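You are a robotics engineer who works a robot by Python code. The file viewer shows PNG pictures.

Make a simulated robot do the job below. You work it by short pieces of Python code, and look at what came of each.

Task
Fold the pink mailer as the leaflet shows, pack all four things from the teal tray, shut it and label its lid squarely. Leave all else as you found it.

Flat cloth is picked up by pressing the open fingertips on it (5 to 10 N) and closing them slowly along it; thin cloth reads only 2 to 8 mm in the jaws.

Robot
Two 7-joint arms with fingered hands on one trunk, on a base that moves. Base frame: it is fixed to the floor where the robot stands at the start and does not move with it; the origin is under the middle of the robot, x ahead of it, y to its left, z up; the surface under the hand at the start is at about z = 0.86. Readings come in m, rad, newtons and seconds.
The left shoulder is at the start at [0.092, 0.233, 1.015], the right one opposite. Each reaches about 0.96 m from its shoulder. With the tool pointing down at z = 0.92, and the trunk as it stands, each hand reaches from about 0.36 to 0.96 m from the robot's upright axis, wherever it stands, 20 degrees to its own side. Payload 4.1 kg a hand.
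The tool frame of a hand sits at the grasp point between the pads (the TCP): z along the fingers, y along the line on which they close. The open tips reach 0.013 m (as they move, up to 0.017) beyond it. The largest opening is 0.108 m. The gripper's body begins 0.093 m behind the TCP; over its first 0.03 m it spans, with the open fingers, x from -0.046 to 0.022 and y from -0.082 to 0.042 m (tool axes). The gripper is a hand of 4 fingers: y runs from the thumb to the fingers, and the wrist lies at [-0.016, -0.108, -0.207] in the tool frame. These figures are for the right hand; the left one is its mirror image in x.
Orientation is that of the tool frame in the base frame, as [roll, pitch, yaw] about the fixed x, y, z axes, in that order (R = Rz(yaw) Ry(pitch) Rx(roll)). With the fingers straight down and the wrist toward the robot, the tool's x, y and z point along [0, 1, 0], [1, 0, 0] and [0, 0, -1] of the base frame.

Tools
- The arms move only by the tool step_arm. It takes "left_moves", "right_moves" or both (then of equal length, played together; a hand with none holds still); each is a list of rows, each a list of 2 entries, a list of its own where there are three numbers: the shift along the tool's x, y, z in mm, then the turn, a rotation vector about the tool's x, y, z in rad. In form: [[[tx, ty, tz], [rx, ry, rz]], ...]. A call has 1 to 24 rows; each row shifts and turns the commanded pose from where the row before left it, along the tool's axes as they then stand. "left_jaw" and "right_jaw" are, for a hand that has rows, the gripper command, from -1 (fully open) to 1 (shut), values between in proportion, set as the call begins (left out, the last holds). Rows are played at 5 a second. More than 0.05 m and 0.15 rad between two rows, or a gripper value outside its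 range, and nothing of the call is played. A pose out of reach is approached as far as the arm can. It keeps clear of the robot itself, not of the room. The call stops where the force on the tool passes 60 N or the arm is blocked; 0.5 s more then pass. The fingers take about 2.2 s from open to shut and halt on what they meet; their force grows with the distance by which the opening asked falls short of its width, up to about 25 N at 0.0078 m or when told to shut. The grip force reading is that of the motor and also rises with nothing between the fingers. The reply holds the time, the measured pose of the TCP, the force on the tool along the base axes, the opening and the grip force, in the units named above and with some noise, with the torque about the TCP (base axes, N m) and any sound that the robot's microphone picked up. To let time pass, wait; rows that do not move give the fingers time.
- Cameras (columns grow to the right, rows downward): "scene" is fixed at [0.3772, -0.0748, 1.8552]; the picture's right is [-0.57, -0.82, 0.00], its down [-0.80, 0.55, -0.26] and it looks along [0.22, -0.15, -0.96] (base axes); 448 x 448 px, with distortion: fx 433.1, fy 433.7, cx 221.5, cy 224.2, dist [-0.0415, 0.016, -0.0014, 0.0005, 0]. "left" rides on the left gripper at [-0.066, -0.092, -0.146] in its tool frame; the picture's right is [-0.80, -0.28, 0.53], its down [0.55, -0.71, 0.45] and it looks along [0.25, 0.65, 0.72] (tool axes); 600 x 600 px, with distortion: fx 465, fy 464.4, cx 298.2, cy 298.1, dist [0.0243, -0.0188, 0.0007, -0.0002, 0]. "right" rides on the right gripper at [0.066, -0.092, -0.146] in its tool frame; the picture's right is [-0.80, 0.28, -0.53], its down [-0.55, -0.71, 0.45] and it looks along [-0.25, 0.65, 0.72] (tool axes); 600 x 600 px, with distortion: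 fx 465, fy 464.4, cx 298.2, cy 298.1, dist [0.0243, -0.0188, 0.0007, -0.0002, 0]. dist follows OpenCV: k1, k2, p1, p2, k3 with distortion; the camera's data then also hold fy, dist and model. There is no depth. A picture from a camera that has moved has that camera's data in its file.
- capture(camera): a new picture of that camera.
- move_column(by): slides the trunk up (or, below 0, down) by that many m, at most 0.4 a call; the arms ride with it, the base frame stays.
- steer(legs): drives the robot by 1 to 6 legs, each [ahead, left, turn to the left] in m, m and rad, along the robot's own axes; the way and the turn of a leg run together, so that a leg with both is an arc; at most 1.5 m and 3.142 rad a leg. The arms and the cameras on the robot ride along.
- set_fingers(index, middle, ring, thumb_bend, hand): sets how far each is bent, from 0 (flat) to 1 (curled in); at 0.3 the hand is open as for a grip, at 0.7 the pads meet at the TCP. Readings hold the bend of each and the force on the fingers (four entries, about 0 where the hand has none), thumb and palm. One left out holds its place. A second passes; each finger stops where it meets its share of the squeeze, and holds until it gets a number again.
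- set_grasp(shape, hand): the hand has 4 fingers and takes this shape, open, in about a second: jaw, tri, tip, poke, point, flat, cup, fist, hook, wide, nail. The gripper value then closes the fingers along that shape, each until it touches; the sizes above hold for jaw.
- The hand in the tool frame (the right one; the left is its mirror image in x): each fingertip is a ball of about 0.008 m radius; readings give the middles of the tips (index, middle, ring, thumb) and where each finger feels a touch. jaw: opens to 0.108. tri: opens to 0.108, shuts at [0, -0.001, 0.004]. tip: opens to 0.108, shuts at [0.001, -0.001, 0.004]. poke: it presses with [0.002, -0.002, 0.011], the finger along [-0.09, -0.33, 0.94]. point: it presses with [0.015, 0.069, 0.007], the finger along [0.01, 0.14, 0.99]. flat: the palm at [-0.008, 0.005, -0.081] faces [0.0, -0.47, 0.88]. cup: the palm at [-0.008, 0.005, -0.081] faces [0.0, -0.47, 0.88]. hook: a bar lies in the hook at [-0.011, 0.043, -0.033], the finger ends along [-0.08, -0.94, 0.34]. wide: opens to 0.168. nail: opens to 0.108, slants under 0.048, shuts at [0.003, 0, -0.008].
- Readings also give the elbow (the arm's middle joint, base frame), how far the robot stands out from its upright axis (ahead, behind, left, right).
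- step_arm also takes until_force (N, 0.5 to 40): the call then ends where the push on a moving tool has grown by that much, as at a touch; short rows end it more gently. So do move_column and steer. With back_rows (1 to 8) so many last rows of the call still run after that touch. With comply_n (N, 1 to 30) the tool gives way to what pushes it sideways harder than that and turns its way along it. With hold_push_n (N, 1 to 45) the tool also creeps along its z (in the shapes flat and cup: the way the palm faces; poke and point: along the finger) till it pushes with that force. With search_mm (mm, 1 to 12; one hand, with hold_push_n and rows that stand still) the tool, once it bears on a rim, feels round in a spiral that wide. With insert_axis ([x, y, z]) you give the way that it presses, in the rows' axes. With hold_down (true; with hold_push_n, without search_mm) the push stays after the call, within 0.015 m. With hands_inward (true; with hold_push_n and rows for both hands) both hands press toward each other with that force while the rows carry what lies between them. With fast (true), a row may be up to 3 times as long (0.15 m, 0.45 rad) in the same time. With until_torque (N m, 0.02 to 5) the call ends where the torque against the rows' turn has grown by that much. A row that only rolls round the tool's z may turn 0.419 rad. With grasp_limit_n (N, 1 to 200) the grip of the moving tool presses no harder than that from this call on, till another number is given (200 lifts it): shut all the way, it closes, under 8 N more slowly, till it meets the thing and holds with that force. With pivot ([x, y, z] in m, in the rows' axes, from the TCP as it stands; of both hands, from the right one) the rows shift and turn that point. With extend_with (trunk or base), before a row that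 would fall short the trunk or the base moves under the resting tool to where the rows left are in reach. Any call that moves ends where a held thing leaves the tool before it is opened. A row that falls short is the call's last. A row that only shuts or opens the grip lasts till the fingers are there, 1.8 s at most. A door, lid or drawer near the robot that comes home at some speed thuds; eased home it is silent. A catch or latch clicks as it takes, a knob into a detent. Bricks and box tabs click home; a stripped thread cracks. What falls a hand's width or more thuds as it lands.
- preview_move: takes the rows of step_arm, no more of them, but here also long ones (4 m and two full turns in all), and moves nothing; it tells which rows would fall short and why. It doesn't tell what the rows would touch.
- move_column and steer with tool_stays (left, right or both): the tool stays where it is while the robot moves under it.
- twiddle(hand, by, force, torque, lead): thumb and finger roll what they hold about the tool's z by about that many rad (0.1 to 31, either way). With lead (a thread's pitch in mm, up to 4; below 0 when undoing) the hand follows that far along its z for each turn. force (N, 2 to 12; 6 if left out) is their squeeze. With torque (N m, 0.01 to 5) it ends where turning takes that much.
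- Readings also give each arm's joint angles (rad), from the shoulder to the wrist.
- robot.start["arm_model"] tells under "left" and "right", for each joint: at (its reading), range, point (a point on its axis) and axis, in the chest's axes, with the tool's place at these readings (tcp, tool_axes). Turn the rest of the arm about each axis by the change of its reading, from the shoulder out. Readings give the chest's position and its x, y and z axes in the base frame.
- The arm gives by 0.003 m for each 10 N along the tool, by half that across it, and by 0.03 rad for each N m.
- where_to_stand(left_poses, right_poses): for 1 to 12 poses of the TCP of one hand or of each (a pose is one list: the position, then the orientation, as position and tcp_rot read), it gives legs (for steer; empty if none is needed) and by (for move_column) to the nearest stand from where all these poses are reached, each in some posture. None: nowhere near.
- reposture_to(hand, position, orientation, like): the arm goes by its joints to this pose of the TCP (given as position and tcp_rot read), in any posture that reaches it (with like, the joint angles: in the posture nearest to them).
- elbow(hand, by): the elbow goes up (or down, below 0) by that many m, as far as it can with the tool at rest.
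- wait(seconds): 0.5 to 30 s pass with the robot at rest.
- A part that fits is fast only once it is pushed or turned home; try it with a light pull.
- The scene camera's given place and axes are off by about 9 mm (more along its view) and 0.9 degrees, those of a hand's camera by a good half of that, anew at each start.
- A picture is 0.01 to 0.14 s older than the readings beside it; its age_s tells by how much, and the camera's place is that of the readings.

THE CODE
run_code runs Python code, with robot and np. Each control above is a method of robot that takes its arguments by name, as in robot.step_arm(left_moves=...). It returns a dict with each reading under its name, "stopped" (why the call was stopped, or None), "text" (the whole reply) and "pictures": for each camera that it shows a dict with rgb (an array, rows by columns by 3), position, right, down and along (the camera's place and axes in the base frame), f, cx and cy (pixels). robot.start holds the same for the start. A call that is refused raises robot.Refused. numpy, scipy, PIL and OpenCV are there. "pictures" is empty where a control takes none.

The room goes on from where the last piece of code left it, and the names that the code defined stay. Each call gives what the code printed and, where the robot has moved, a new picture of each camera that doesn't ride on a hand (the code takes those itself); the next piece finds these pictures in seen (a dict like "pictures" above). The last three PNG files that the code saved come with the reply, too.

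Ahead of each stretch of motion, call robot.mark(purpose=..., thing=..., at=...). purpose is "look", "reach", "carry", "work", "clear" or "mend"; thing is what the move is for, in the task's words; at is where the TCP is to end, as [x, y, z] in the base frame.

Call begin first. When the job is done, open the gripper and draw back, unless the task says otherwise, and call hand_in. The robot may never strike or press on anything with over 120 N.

Request:
begin()

```text
The code runs in /workdir/runs/start0.
time: 0.0
left_position: [0.5481, 0.1241, 1.0336]
left_tcp_rot: [-3.138, -0.001, 1.572]
left_force: [0.0, 0.3, -0.3]
left_ft_torque: [-0.04, 0.02, 0.0]
left_finger_gap: 0.1078
left_grasp_force: 0.0
left_shape: jaw
left_bend: [0.3, 0.3, 0.3, 0.3]
left_finger forces: [0.0, 0.1, 0.0, 0.0, 0.0, 0.0]
left_fingertips: [[-0.0093, 0.0608, 0.0046], [0.0102, 0.062, 0.0044], [0.0287, 0.062, 0.0007], [0.0069, -0.0606, 0.002]]
left_joint angles: [1.606, 1.054, -0.862, 2.274, 1.419, -1.801, 1.513]
left_elbow: [0.3883, 0.4577, 1.1137]
right_position: [0.5654, -0.3358, 1.0106]
right_tcp_rot: [-3.141, -0.003, 1.569]
right_force: [0.1, -0.8, -0.2]
right_ft_torque: [-0.02, -0.01, -0.02]
right_finger_gap: 0.1078
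right_grasp_force: 0.0
right_shape: jaw
right_bend: [0.3, 0.3, 0.3, 0.3]
right_finger forces: [0.0, 0.0, 0.0, 0.0, 0.1, 0.0]
right_fingertips: [[0.0096, 0.0615, 0.0045], [-0.0102, 0.0615, 0.004], [-0.0281, 0.0623, 0.0002], [-0.0074, -0.0619, 0.0019]]
right_joint angles: [1.138, 1.407, -0.431, 1.815, -1.737, 1.642, -2.515]
right_elbow: [0.2663, -0.5708, 1.0554]
trunk travel left (down, up): [-0.5, 0.44]
robot x, y, heading: [-0.0007, 0.0014, -0.003]
stands out: [0.648, 0.289, 0.531, 0.651]
chest position: [0.0032, -0.0012, 0.9927]
chest axes: [[1.0, 0.0, -0.0038], [0.0, 1.0, 0.0008], [0.0038, -0.0008, 1.0]]
at 0 s; pictures: scene
```

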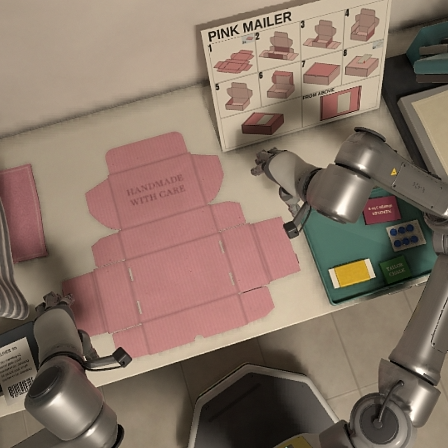

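```python
from PIL import Image
import cv2, json
print(robot.start.keys())
def save(p,name,scale=1,crop=None):
    im=Image.fromarray(p['rgb'] if isinstance(p,dict) else p)
    if crop: im=im.crop(crop)
    if scale!=1: im=im.resize((int(im.width*scale),int(im.height*scale)),Image.LANCZOS)
    im.save(name)
S=robot.capture(camera='scene'); print(S.keys()); print(S['text'])
L=robot.capture(camera='left'); R=robot.capture(camera='right')
print({k:v for k,v in L['pictures']['left'].items() if k!='rgb'})
save(S['pictures']['scene'],'s.png',2.5); save(L['pictures']['left'],'l.png',1.5); save(R['pictures']['right'],'r.png',1.5)
print(robot.start['arm_model'])
```

```text
dict_keys(['stopped', 'text', 'time', 'left_position', 'left_tcp_rot', 'left_force', 'left_ft_torque', 'left_finger_gap', 'left_grasp_force', 'left_shape', 'left_bend', 'left_finger forces', 'left_fingertips', 'left_joint angles', 'left_elbow', 'right_position', 'right_tcp_rot', 'right_force', 'right_ft_torque', 'right_finger_gap', 'right_grasp_force', 'right_shape', 'right_bend', 'right_finger forces', 'right_fingertips', 'right_joint angles', 'right_elbow', 'trunk travel left (down, up)', 'robot x, y, heading', 'stands out', 'chest position', 'chest axes', 'pictures', 'arm_model'])
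dict_keys(['stopped', 'text', 'taken', 'pictures'])
taken
{'position': array([0.4541, 0.0584, 1.1785]), 'right': array([-0.2842, -0.7976, -0.5319]), 'down': array([-0.7057,  0.5496, -0.4472]), 'along': array([ 0.649 ,  0.2484, -0.7191]), 'f': 465.0, 'cx': 298.2, 'cy': 298.1, 'fy': 464.4, 'dist': array([ 0.0243, -0.0188,  0.0007, -0.0002,  0.    ]), 'model': 'radial', 'age_s': 0.04}
{'left': {'at': [1.60535, 1.054, -0.86184, 2.27399, 1.41913, -1.80066, 1.51285], 'range': [[-1.15192, 2.96706], [-0.40143, 2.56563], [-2.56563, 2.56563], [0.03491, 2.51327], [-2.86234, 2.86234], [-2.00713, 2.00713], [-3.00197, 3.00197]], 'point': [[0.0662, 0.1665, 0.0004], [0.0879, 0.2335, 0.0219], [0.1715, 0.3077, 0.0482], [0.3821, 0.4582, 0.1245], [0.3999, 0.3563, 0.1626], [0.4307, 0.1419, 0.2507], [0.4641, 0.1419, 0.207]], 'axis': [[0.0011, -0.9556, -0.2947], [-0.0382, -0.2945, 0.9549], [-0.7277, -0.6467, -0.2286], [0.4748, -0.2345, -0.8483], [0.093, 0.9718, -0.2165], [-0.7934, -0.059, -0.6058], [-0.6069, 0.0007, 0.7948]], 'slides': [False, False, False, False, False, False, False], 'tcp': [0.5403, 0.1255, 0.0445], 'tool_axes': [[-0.0005, 1.0, -0.0013], [1.0, 0.0005, 0.0064], [0.0064, -0.0013, -1.0]]}, 'right': {'at': [1.13813, 1.40743, -0.43162, 1.81584, -1.73608, 1.64201, -2.51467], 'range': [[-1.15192, 2.96706], [-0.40143, 2.56563], [-2.56563, 2.56563], [0.03491, 2.51327], [-2.86234, 2.86234], [-2.00713, 2.00713], [-3.00197, 3.00197]], 'point': [[0.0662, -0.1648, 0.0007], [0.0859, -0.2347, 0.0129], [0.1325, -0.3392, 0.023], [0.2638, -0.5712, 0.0649], [0.3449, -0.5343, 0.1298], [0.4489, -0.35, 0.2292], [0.4822, -0.35, 0.1855]], 'axis': [[-0.0011, -0.9551, 0.2963], [-0.416, -0.269, -0.8687], [0.4054, -0.9099, 0.0877], [-0.5654, -0.1742, 0.8062], [0.5986, 0.5859, 0.5463], [-0.4667, 0.8093,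 -0.3566], [0.6068, -0.0002, -0.7948]], 'slides': [False, False, False, False, False, False, False], 'tcp': [0.5584, -0.3339, 0.0229], 'tool_axes': [[-0.0006, 1.0, -0.0007], [1.0, 0.0006, 0.0063], [0.0063, -0.0007, -1.0]]}}
at 0 s; pictures: s.png, l.png, r.png
```

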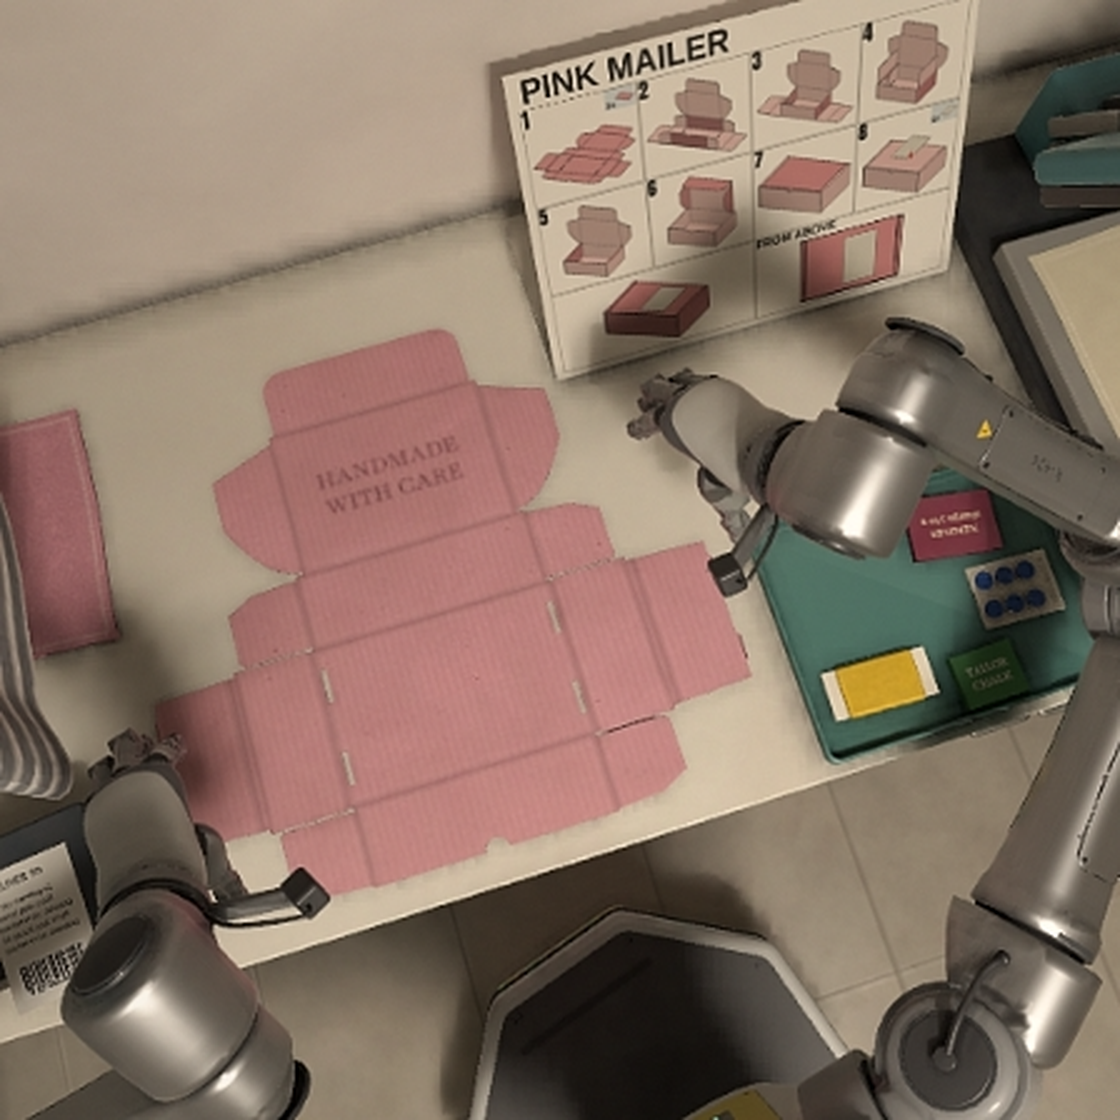

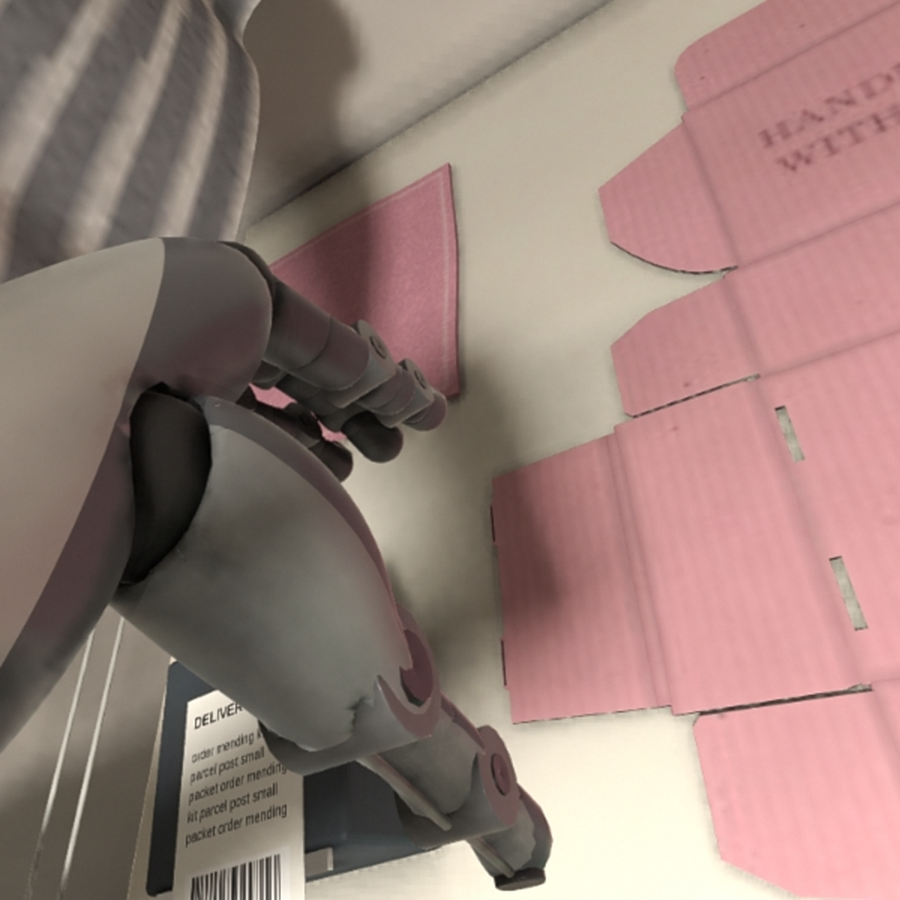

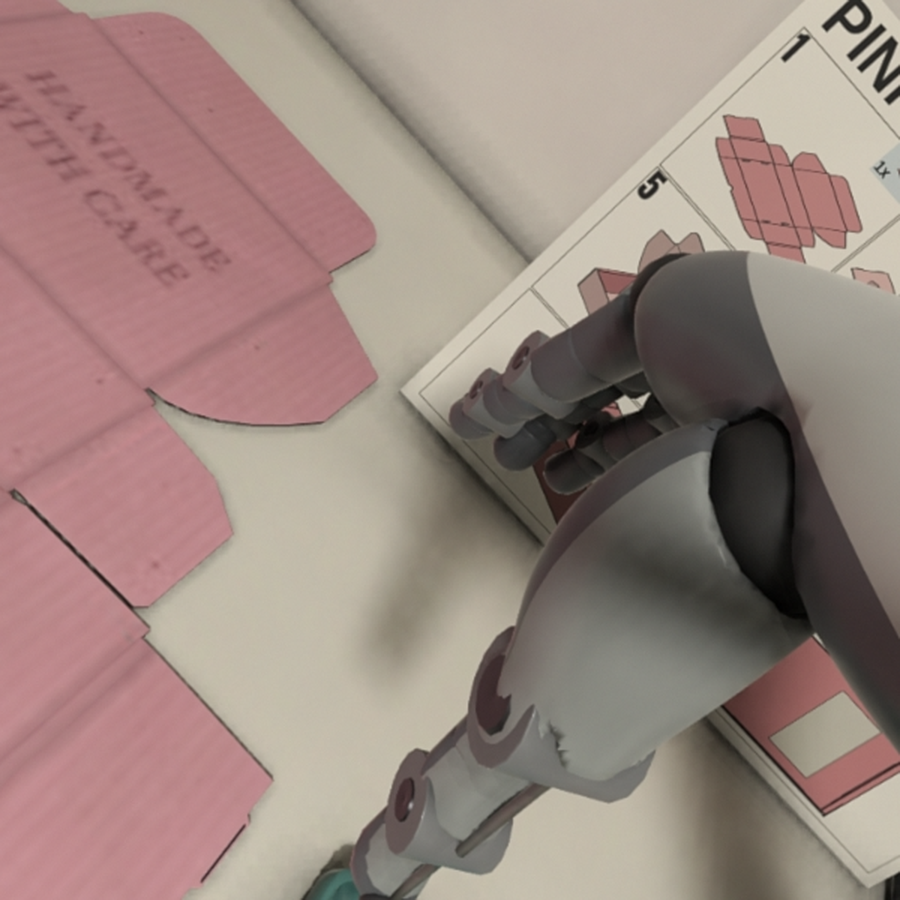

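```python
def avg(cam,n=6):
    ps=[robot.capture(camera=cam)['pictures'][cam] for _ in range(n)]
    p=dict(ps[0]); p['rgb']=np.mean([q['rgb'].astype(float) for q in ps],0).astype(np.uint8); return p
def K(p): return np.array([[p['f'],0,p['cx']],[0,p.get('fy',p['f']),p['cy']],[0,0,1.]])
def Rc(p): return np.array([p['right'],p['down'],p['along']])
def proj(p,X):
    X=np.atleast_2d(np.array(X,float)); c=(X-p['position'])@Rc(p).T
    uv,_=cv2.projectPoints(c.reshape(-1,1,3),np.zeros(3),np.zeros(3),K(p),np.array(p['dist'],float))
    return uv.reshape(-1,2)
def ray(p,uv):
    n=cv2.undistortPoints(np.array(uv,float).reshape(-1,1,2),K(p),np.array(p['dist'],float)).reshape(-1,2)
    d=np.c_[n,np.ones(len(n))]@Rc(p); return d/np.linalg.norm(d,axis=1,keepdims=True)
def hit(p,uv,z):
    d=ray(p,uv); t=(z-p['position'][2])/d[:,2]; return p['position']+d*t[:,None]
def ortho(p,x0,x1,y0,y1,z,res=0.001,grid=0.05):
    xs=np.arange(x1,x0,-res); ys=np.arange(y1,y0,-res)
    X,Y=np.meshgrid(xs,ys,indexing='ij'); P=np.stack([X,Y,np.full_like(X,z)],-1).reshape(-1,3)
    uv=proj(p,P).astype(np.float32)
    c=(P-p['position'])@Rc(p).T
    bad=(c[:,2]<0.01)|(np.hypot(c[:,0],c[:,1])>1.1*c[:,2]); uv[bad]=-10
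    im=cv2.remap(p['rgb'],uv[:,0].reshape(X.shape),uv[:,1].reshape(X.shape),cv2.INTER_CUBIC)
    if grid:
        ov=im.copy()
        for x in np.arange(np.ceil(x0/grid)*grid,x1,grid):
            r=int(round((x1-x)/res)); cv2.line(ov,(0,r),(im.shape[1],r),(0,255,255),1); cv2.putText(im,'%.2f'%x,(2,r-2),0,0.4,(0,0,255),1);cv2.putText(ov,'%.2f'%x,(2,r-2),0,0.4,(0,0,255),1)
        for y in np.arange(np.ceil(y0/grid)*grid,y1,grid):
            c_=int(round((y1-y)/res)); cv2.line(ov,(c_,0),(c_,im.shape[0]),(0,255,255),1); cv2.putText(im,'%.2f'%y,(c_+2,12),0,0.4,(0,0,255),1);cv2.putText(ov,'%.2f'%y,(c_+2,12),0,0.4,(0,0,255),1)
        im=cv2.addWeighted(im,0.7,ov,0.3,0)
    return im
S0=avg('scene',10); L0=avg('left',4); R0=avg('right',4)
print({k:v for k,v in S0.items() if k!='rgb'})
save(ortho(S0,0.15,1.05,-0.75,0.45,0.86),'o.png')
save(S0,'s.png',6,(190,0,400,160))
```

```text
{'position': array([ 0.3772, -0.0748,  1.8552]), 'right': array([-0.5653, -0.8249,  0.    ]), 'down': array([-0.7959,  0.5454, -0.2629]), 'along': array([ 0.2168, -0.1486, -0.9648]), 'f': 433.1, 'cx': 221.5, 'cy': 224.2, 'fy': 433.7, 'dist': array([-0.0415,  0.016 , -0.0014,  0.0005,  0.    ]), 'model': 'radial', 'age_s': 0.041}
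at 0 s; pictures: o.png, s.png
```

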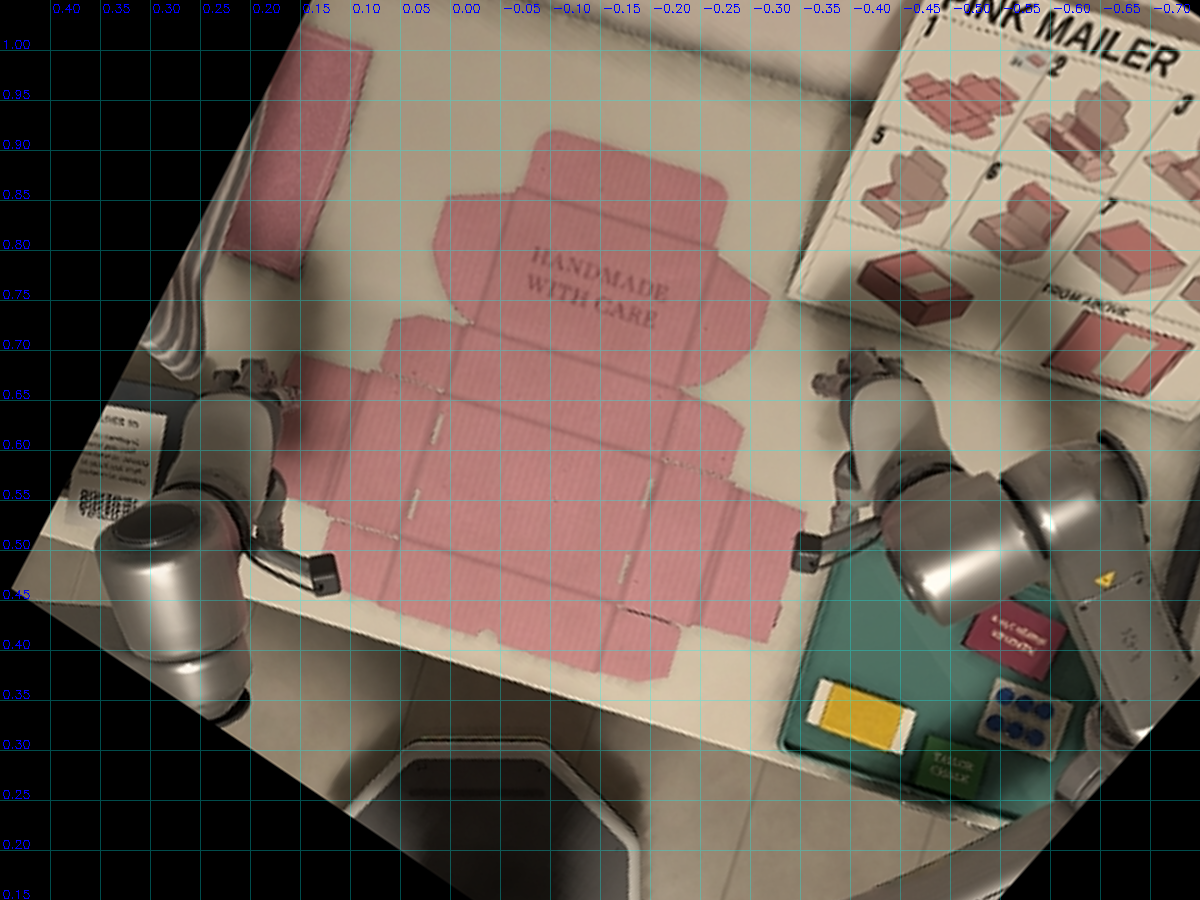

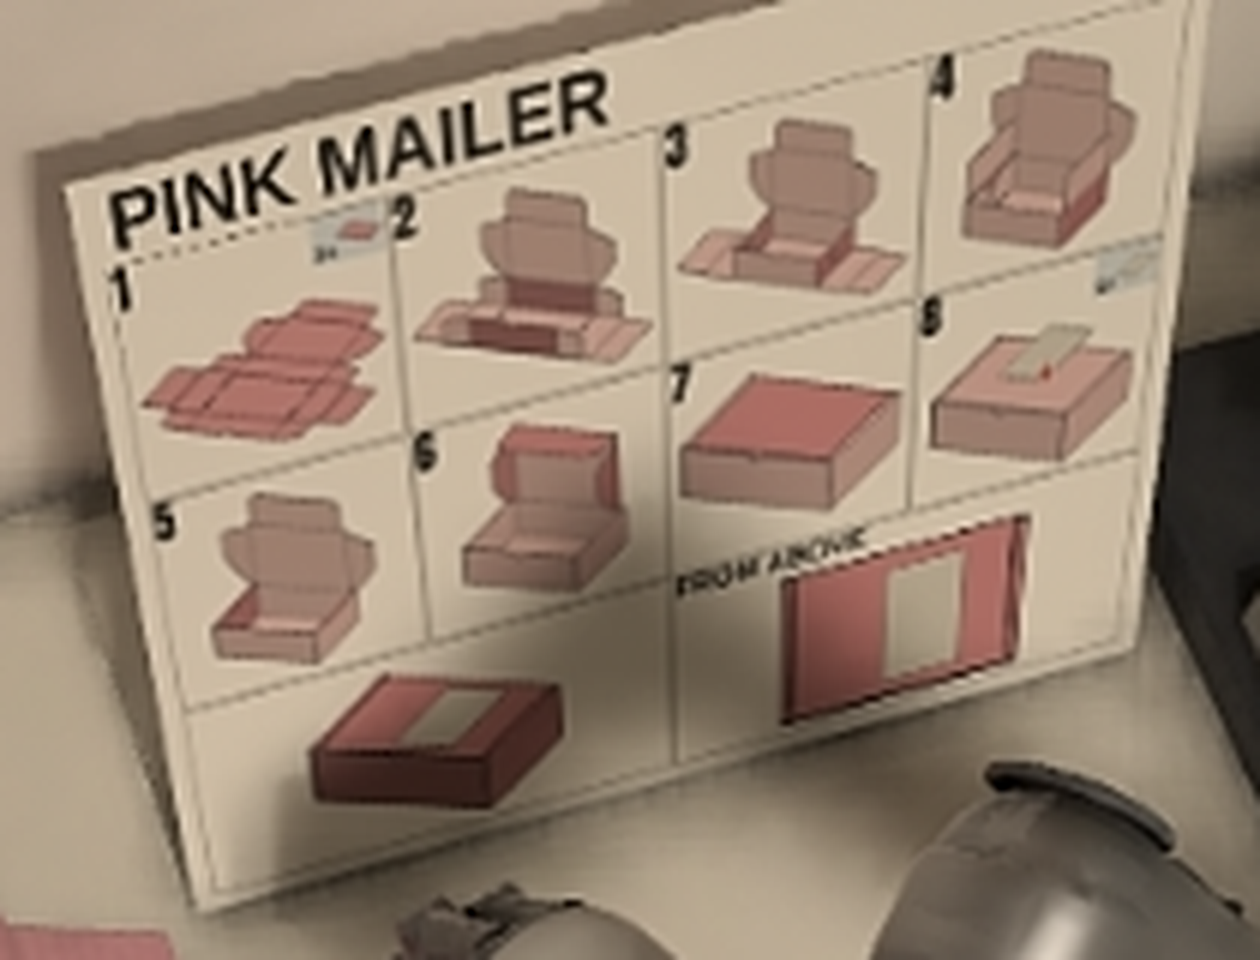

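```python
save(ortho(S0,0.35,0.95,-0.40,0.25,0.86,0.0006),'o.png')
save(ortho(L0,0.35,0.95,-0.40,0.35,0.86,0.0006),'l.png')
save(ortho(R0,0.35,0.95,-0.40,0.25,0.86,0.0006),'r.png')
```

```text
at 0 s; pictures: o.png, l.png, r.png
```

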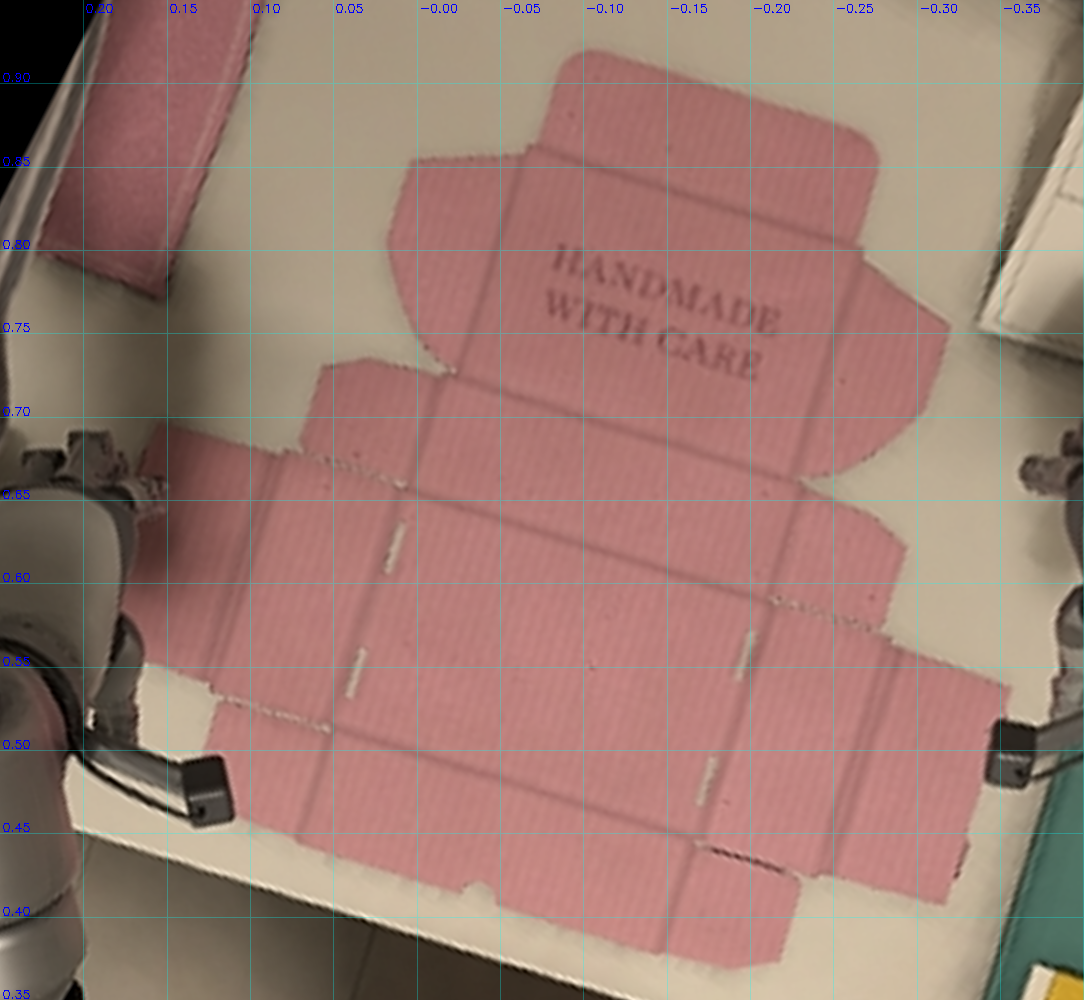

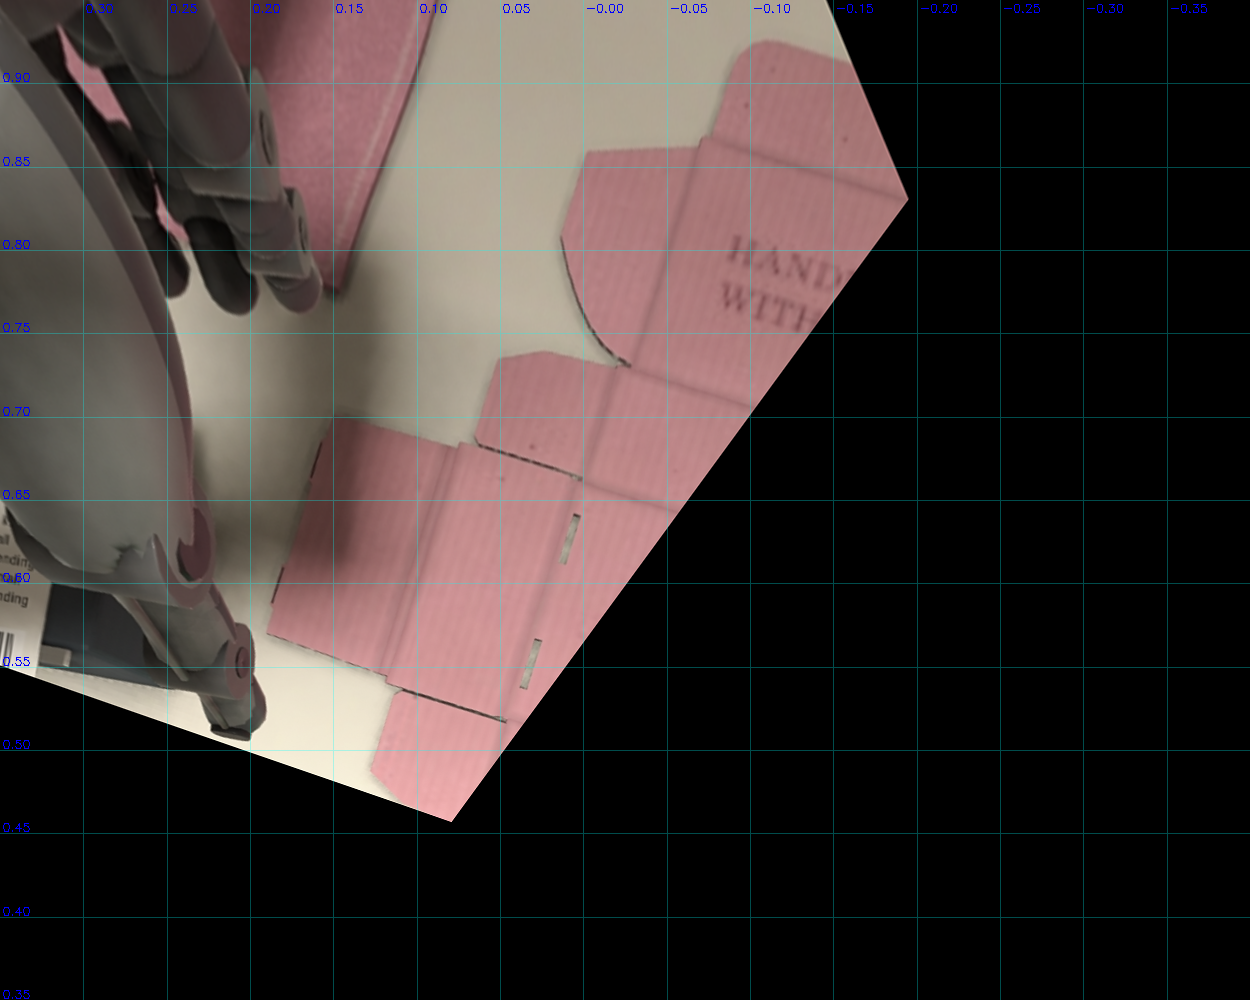

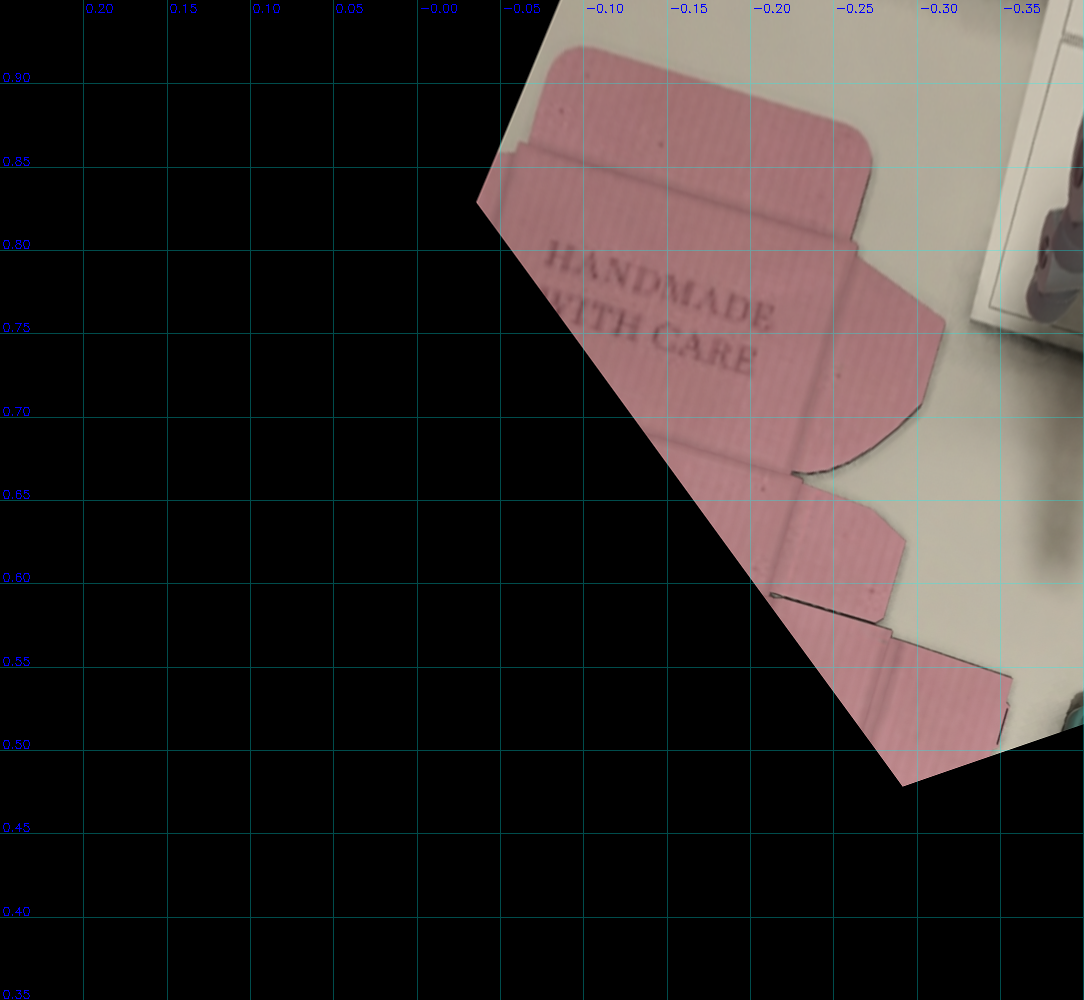

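```python
save(L0,'l.png',3.5,(300,260,600,600))
save(R0,'r.png',3.5,(0,240,300,600))
save(L0,'l2.png',3.5,(300,0,600,320))
```

```text
at 0 s; pictures: l.png, r.png, l2.png
```

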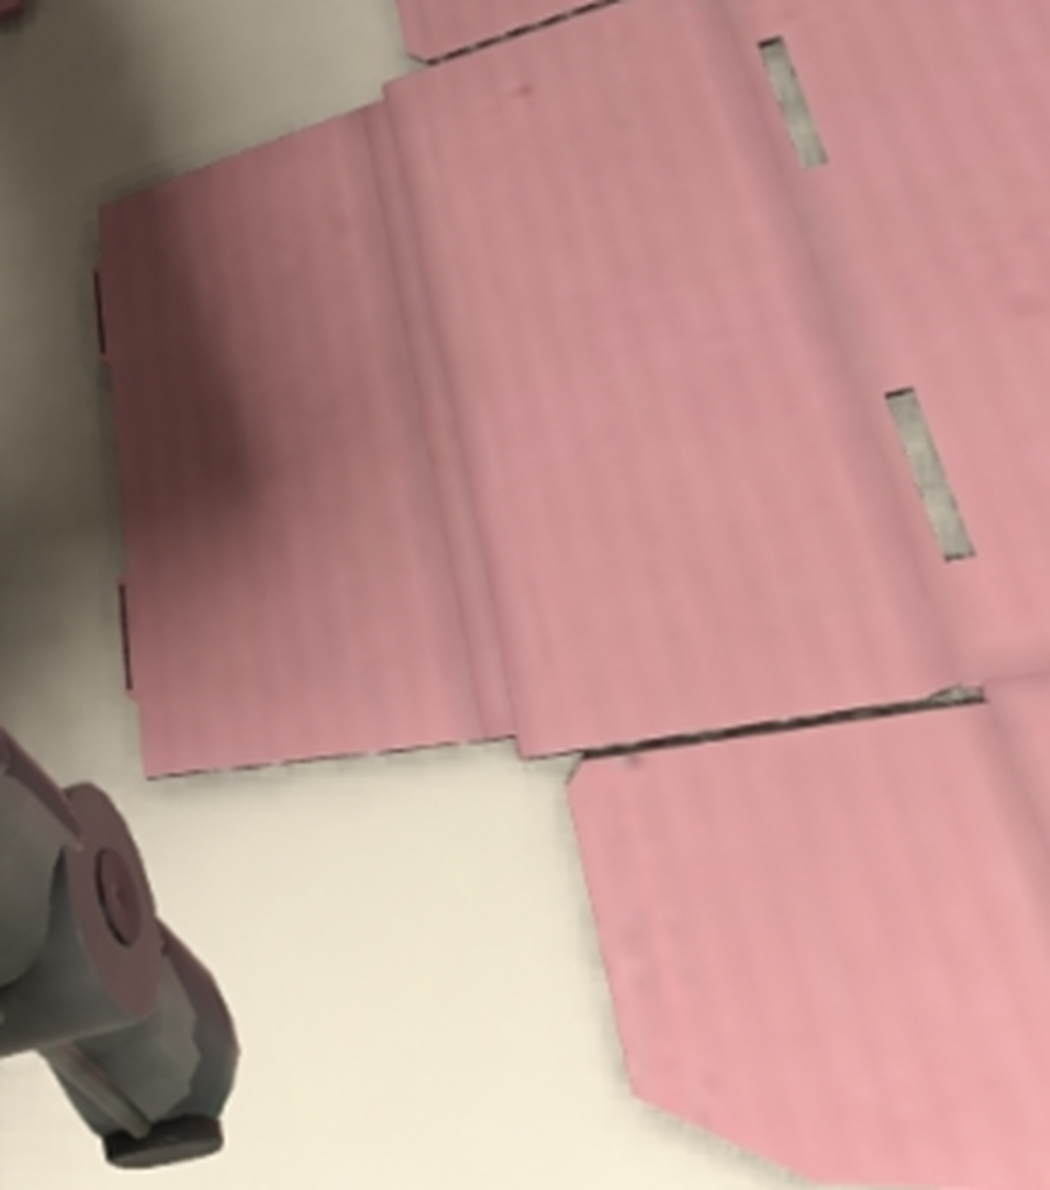

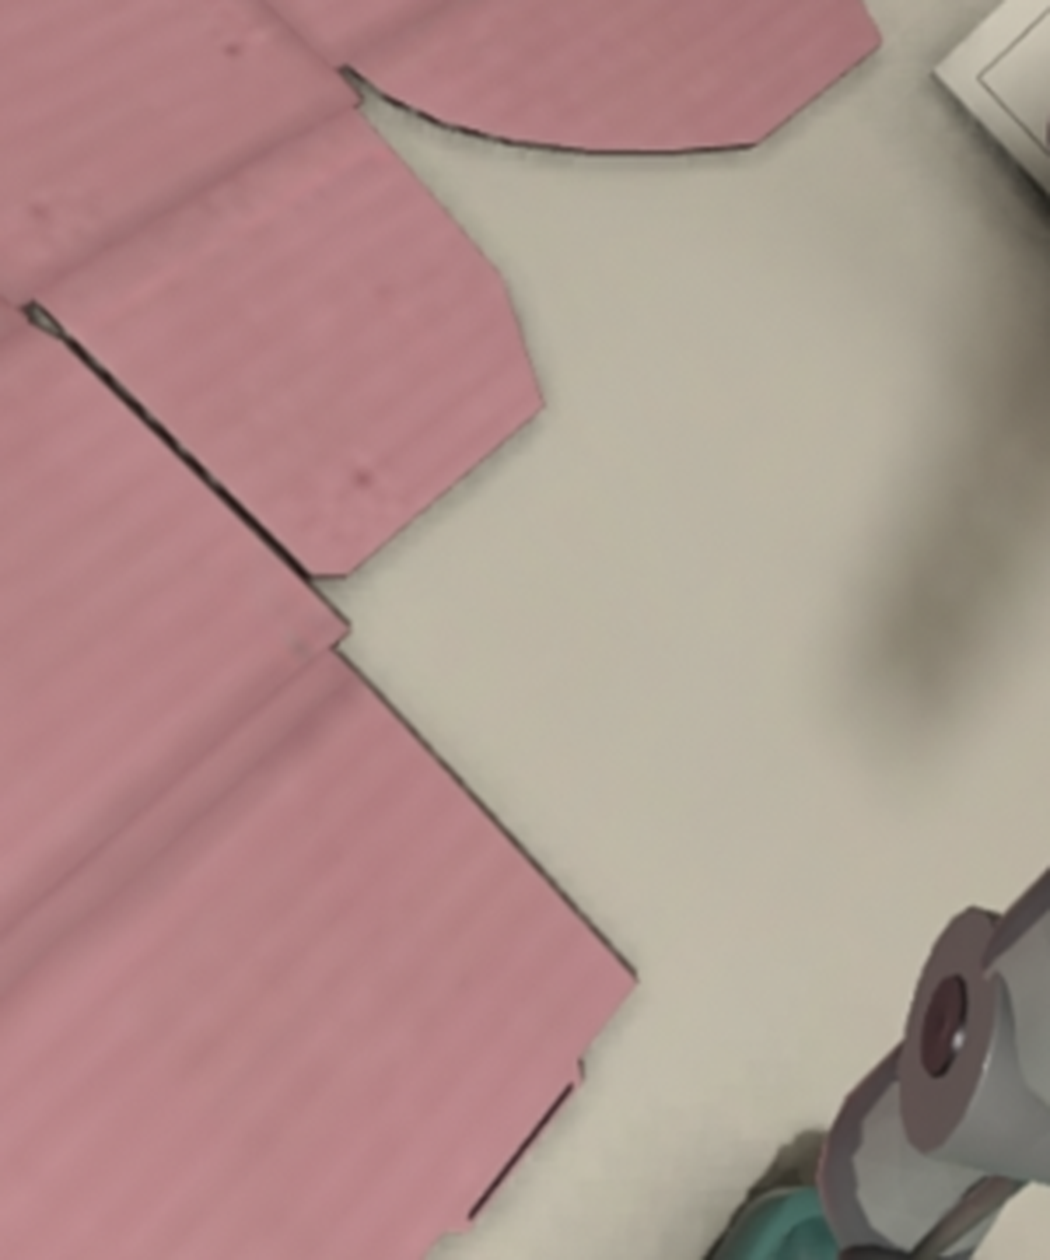

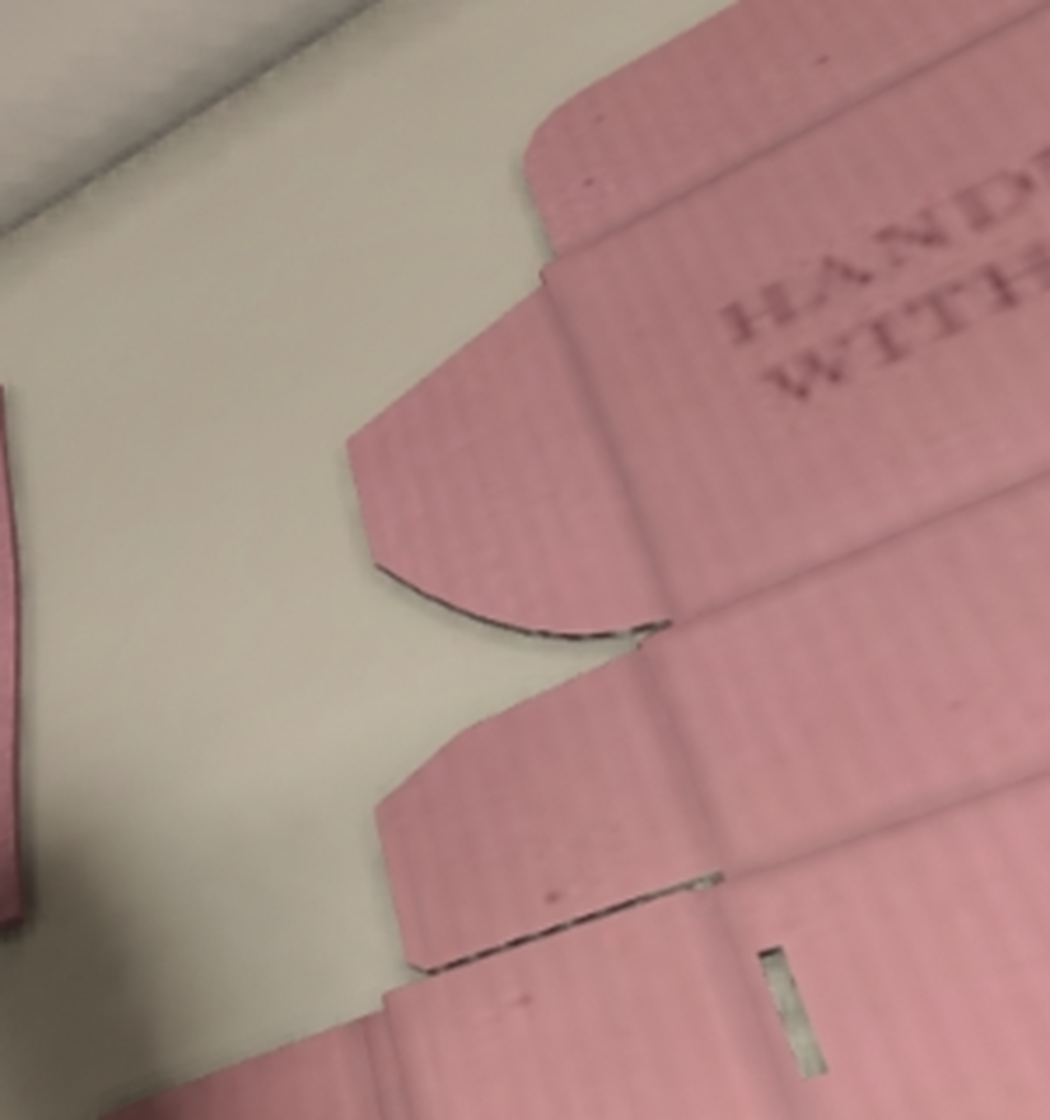

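```python
def gam(a,g=0.6): return (255*(a/255.)**g).astype(np.uint8)
save(gam(L0['rgb']),'l.png',6,(160,170,330,340))
save(gam(R0['rgb']),'r.png',6,(280,190,450,360))
save(L0,'l2.png',4,(60,400,380,600))
```

```text
at 0 s; pictures: l.png, r.png, l2.png
```

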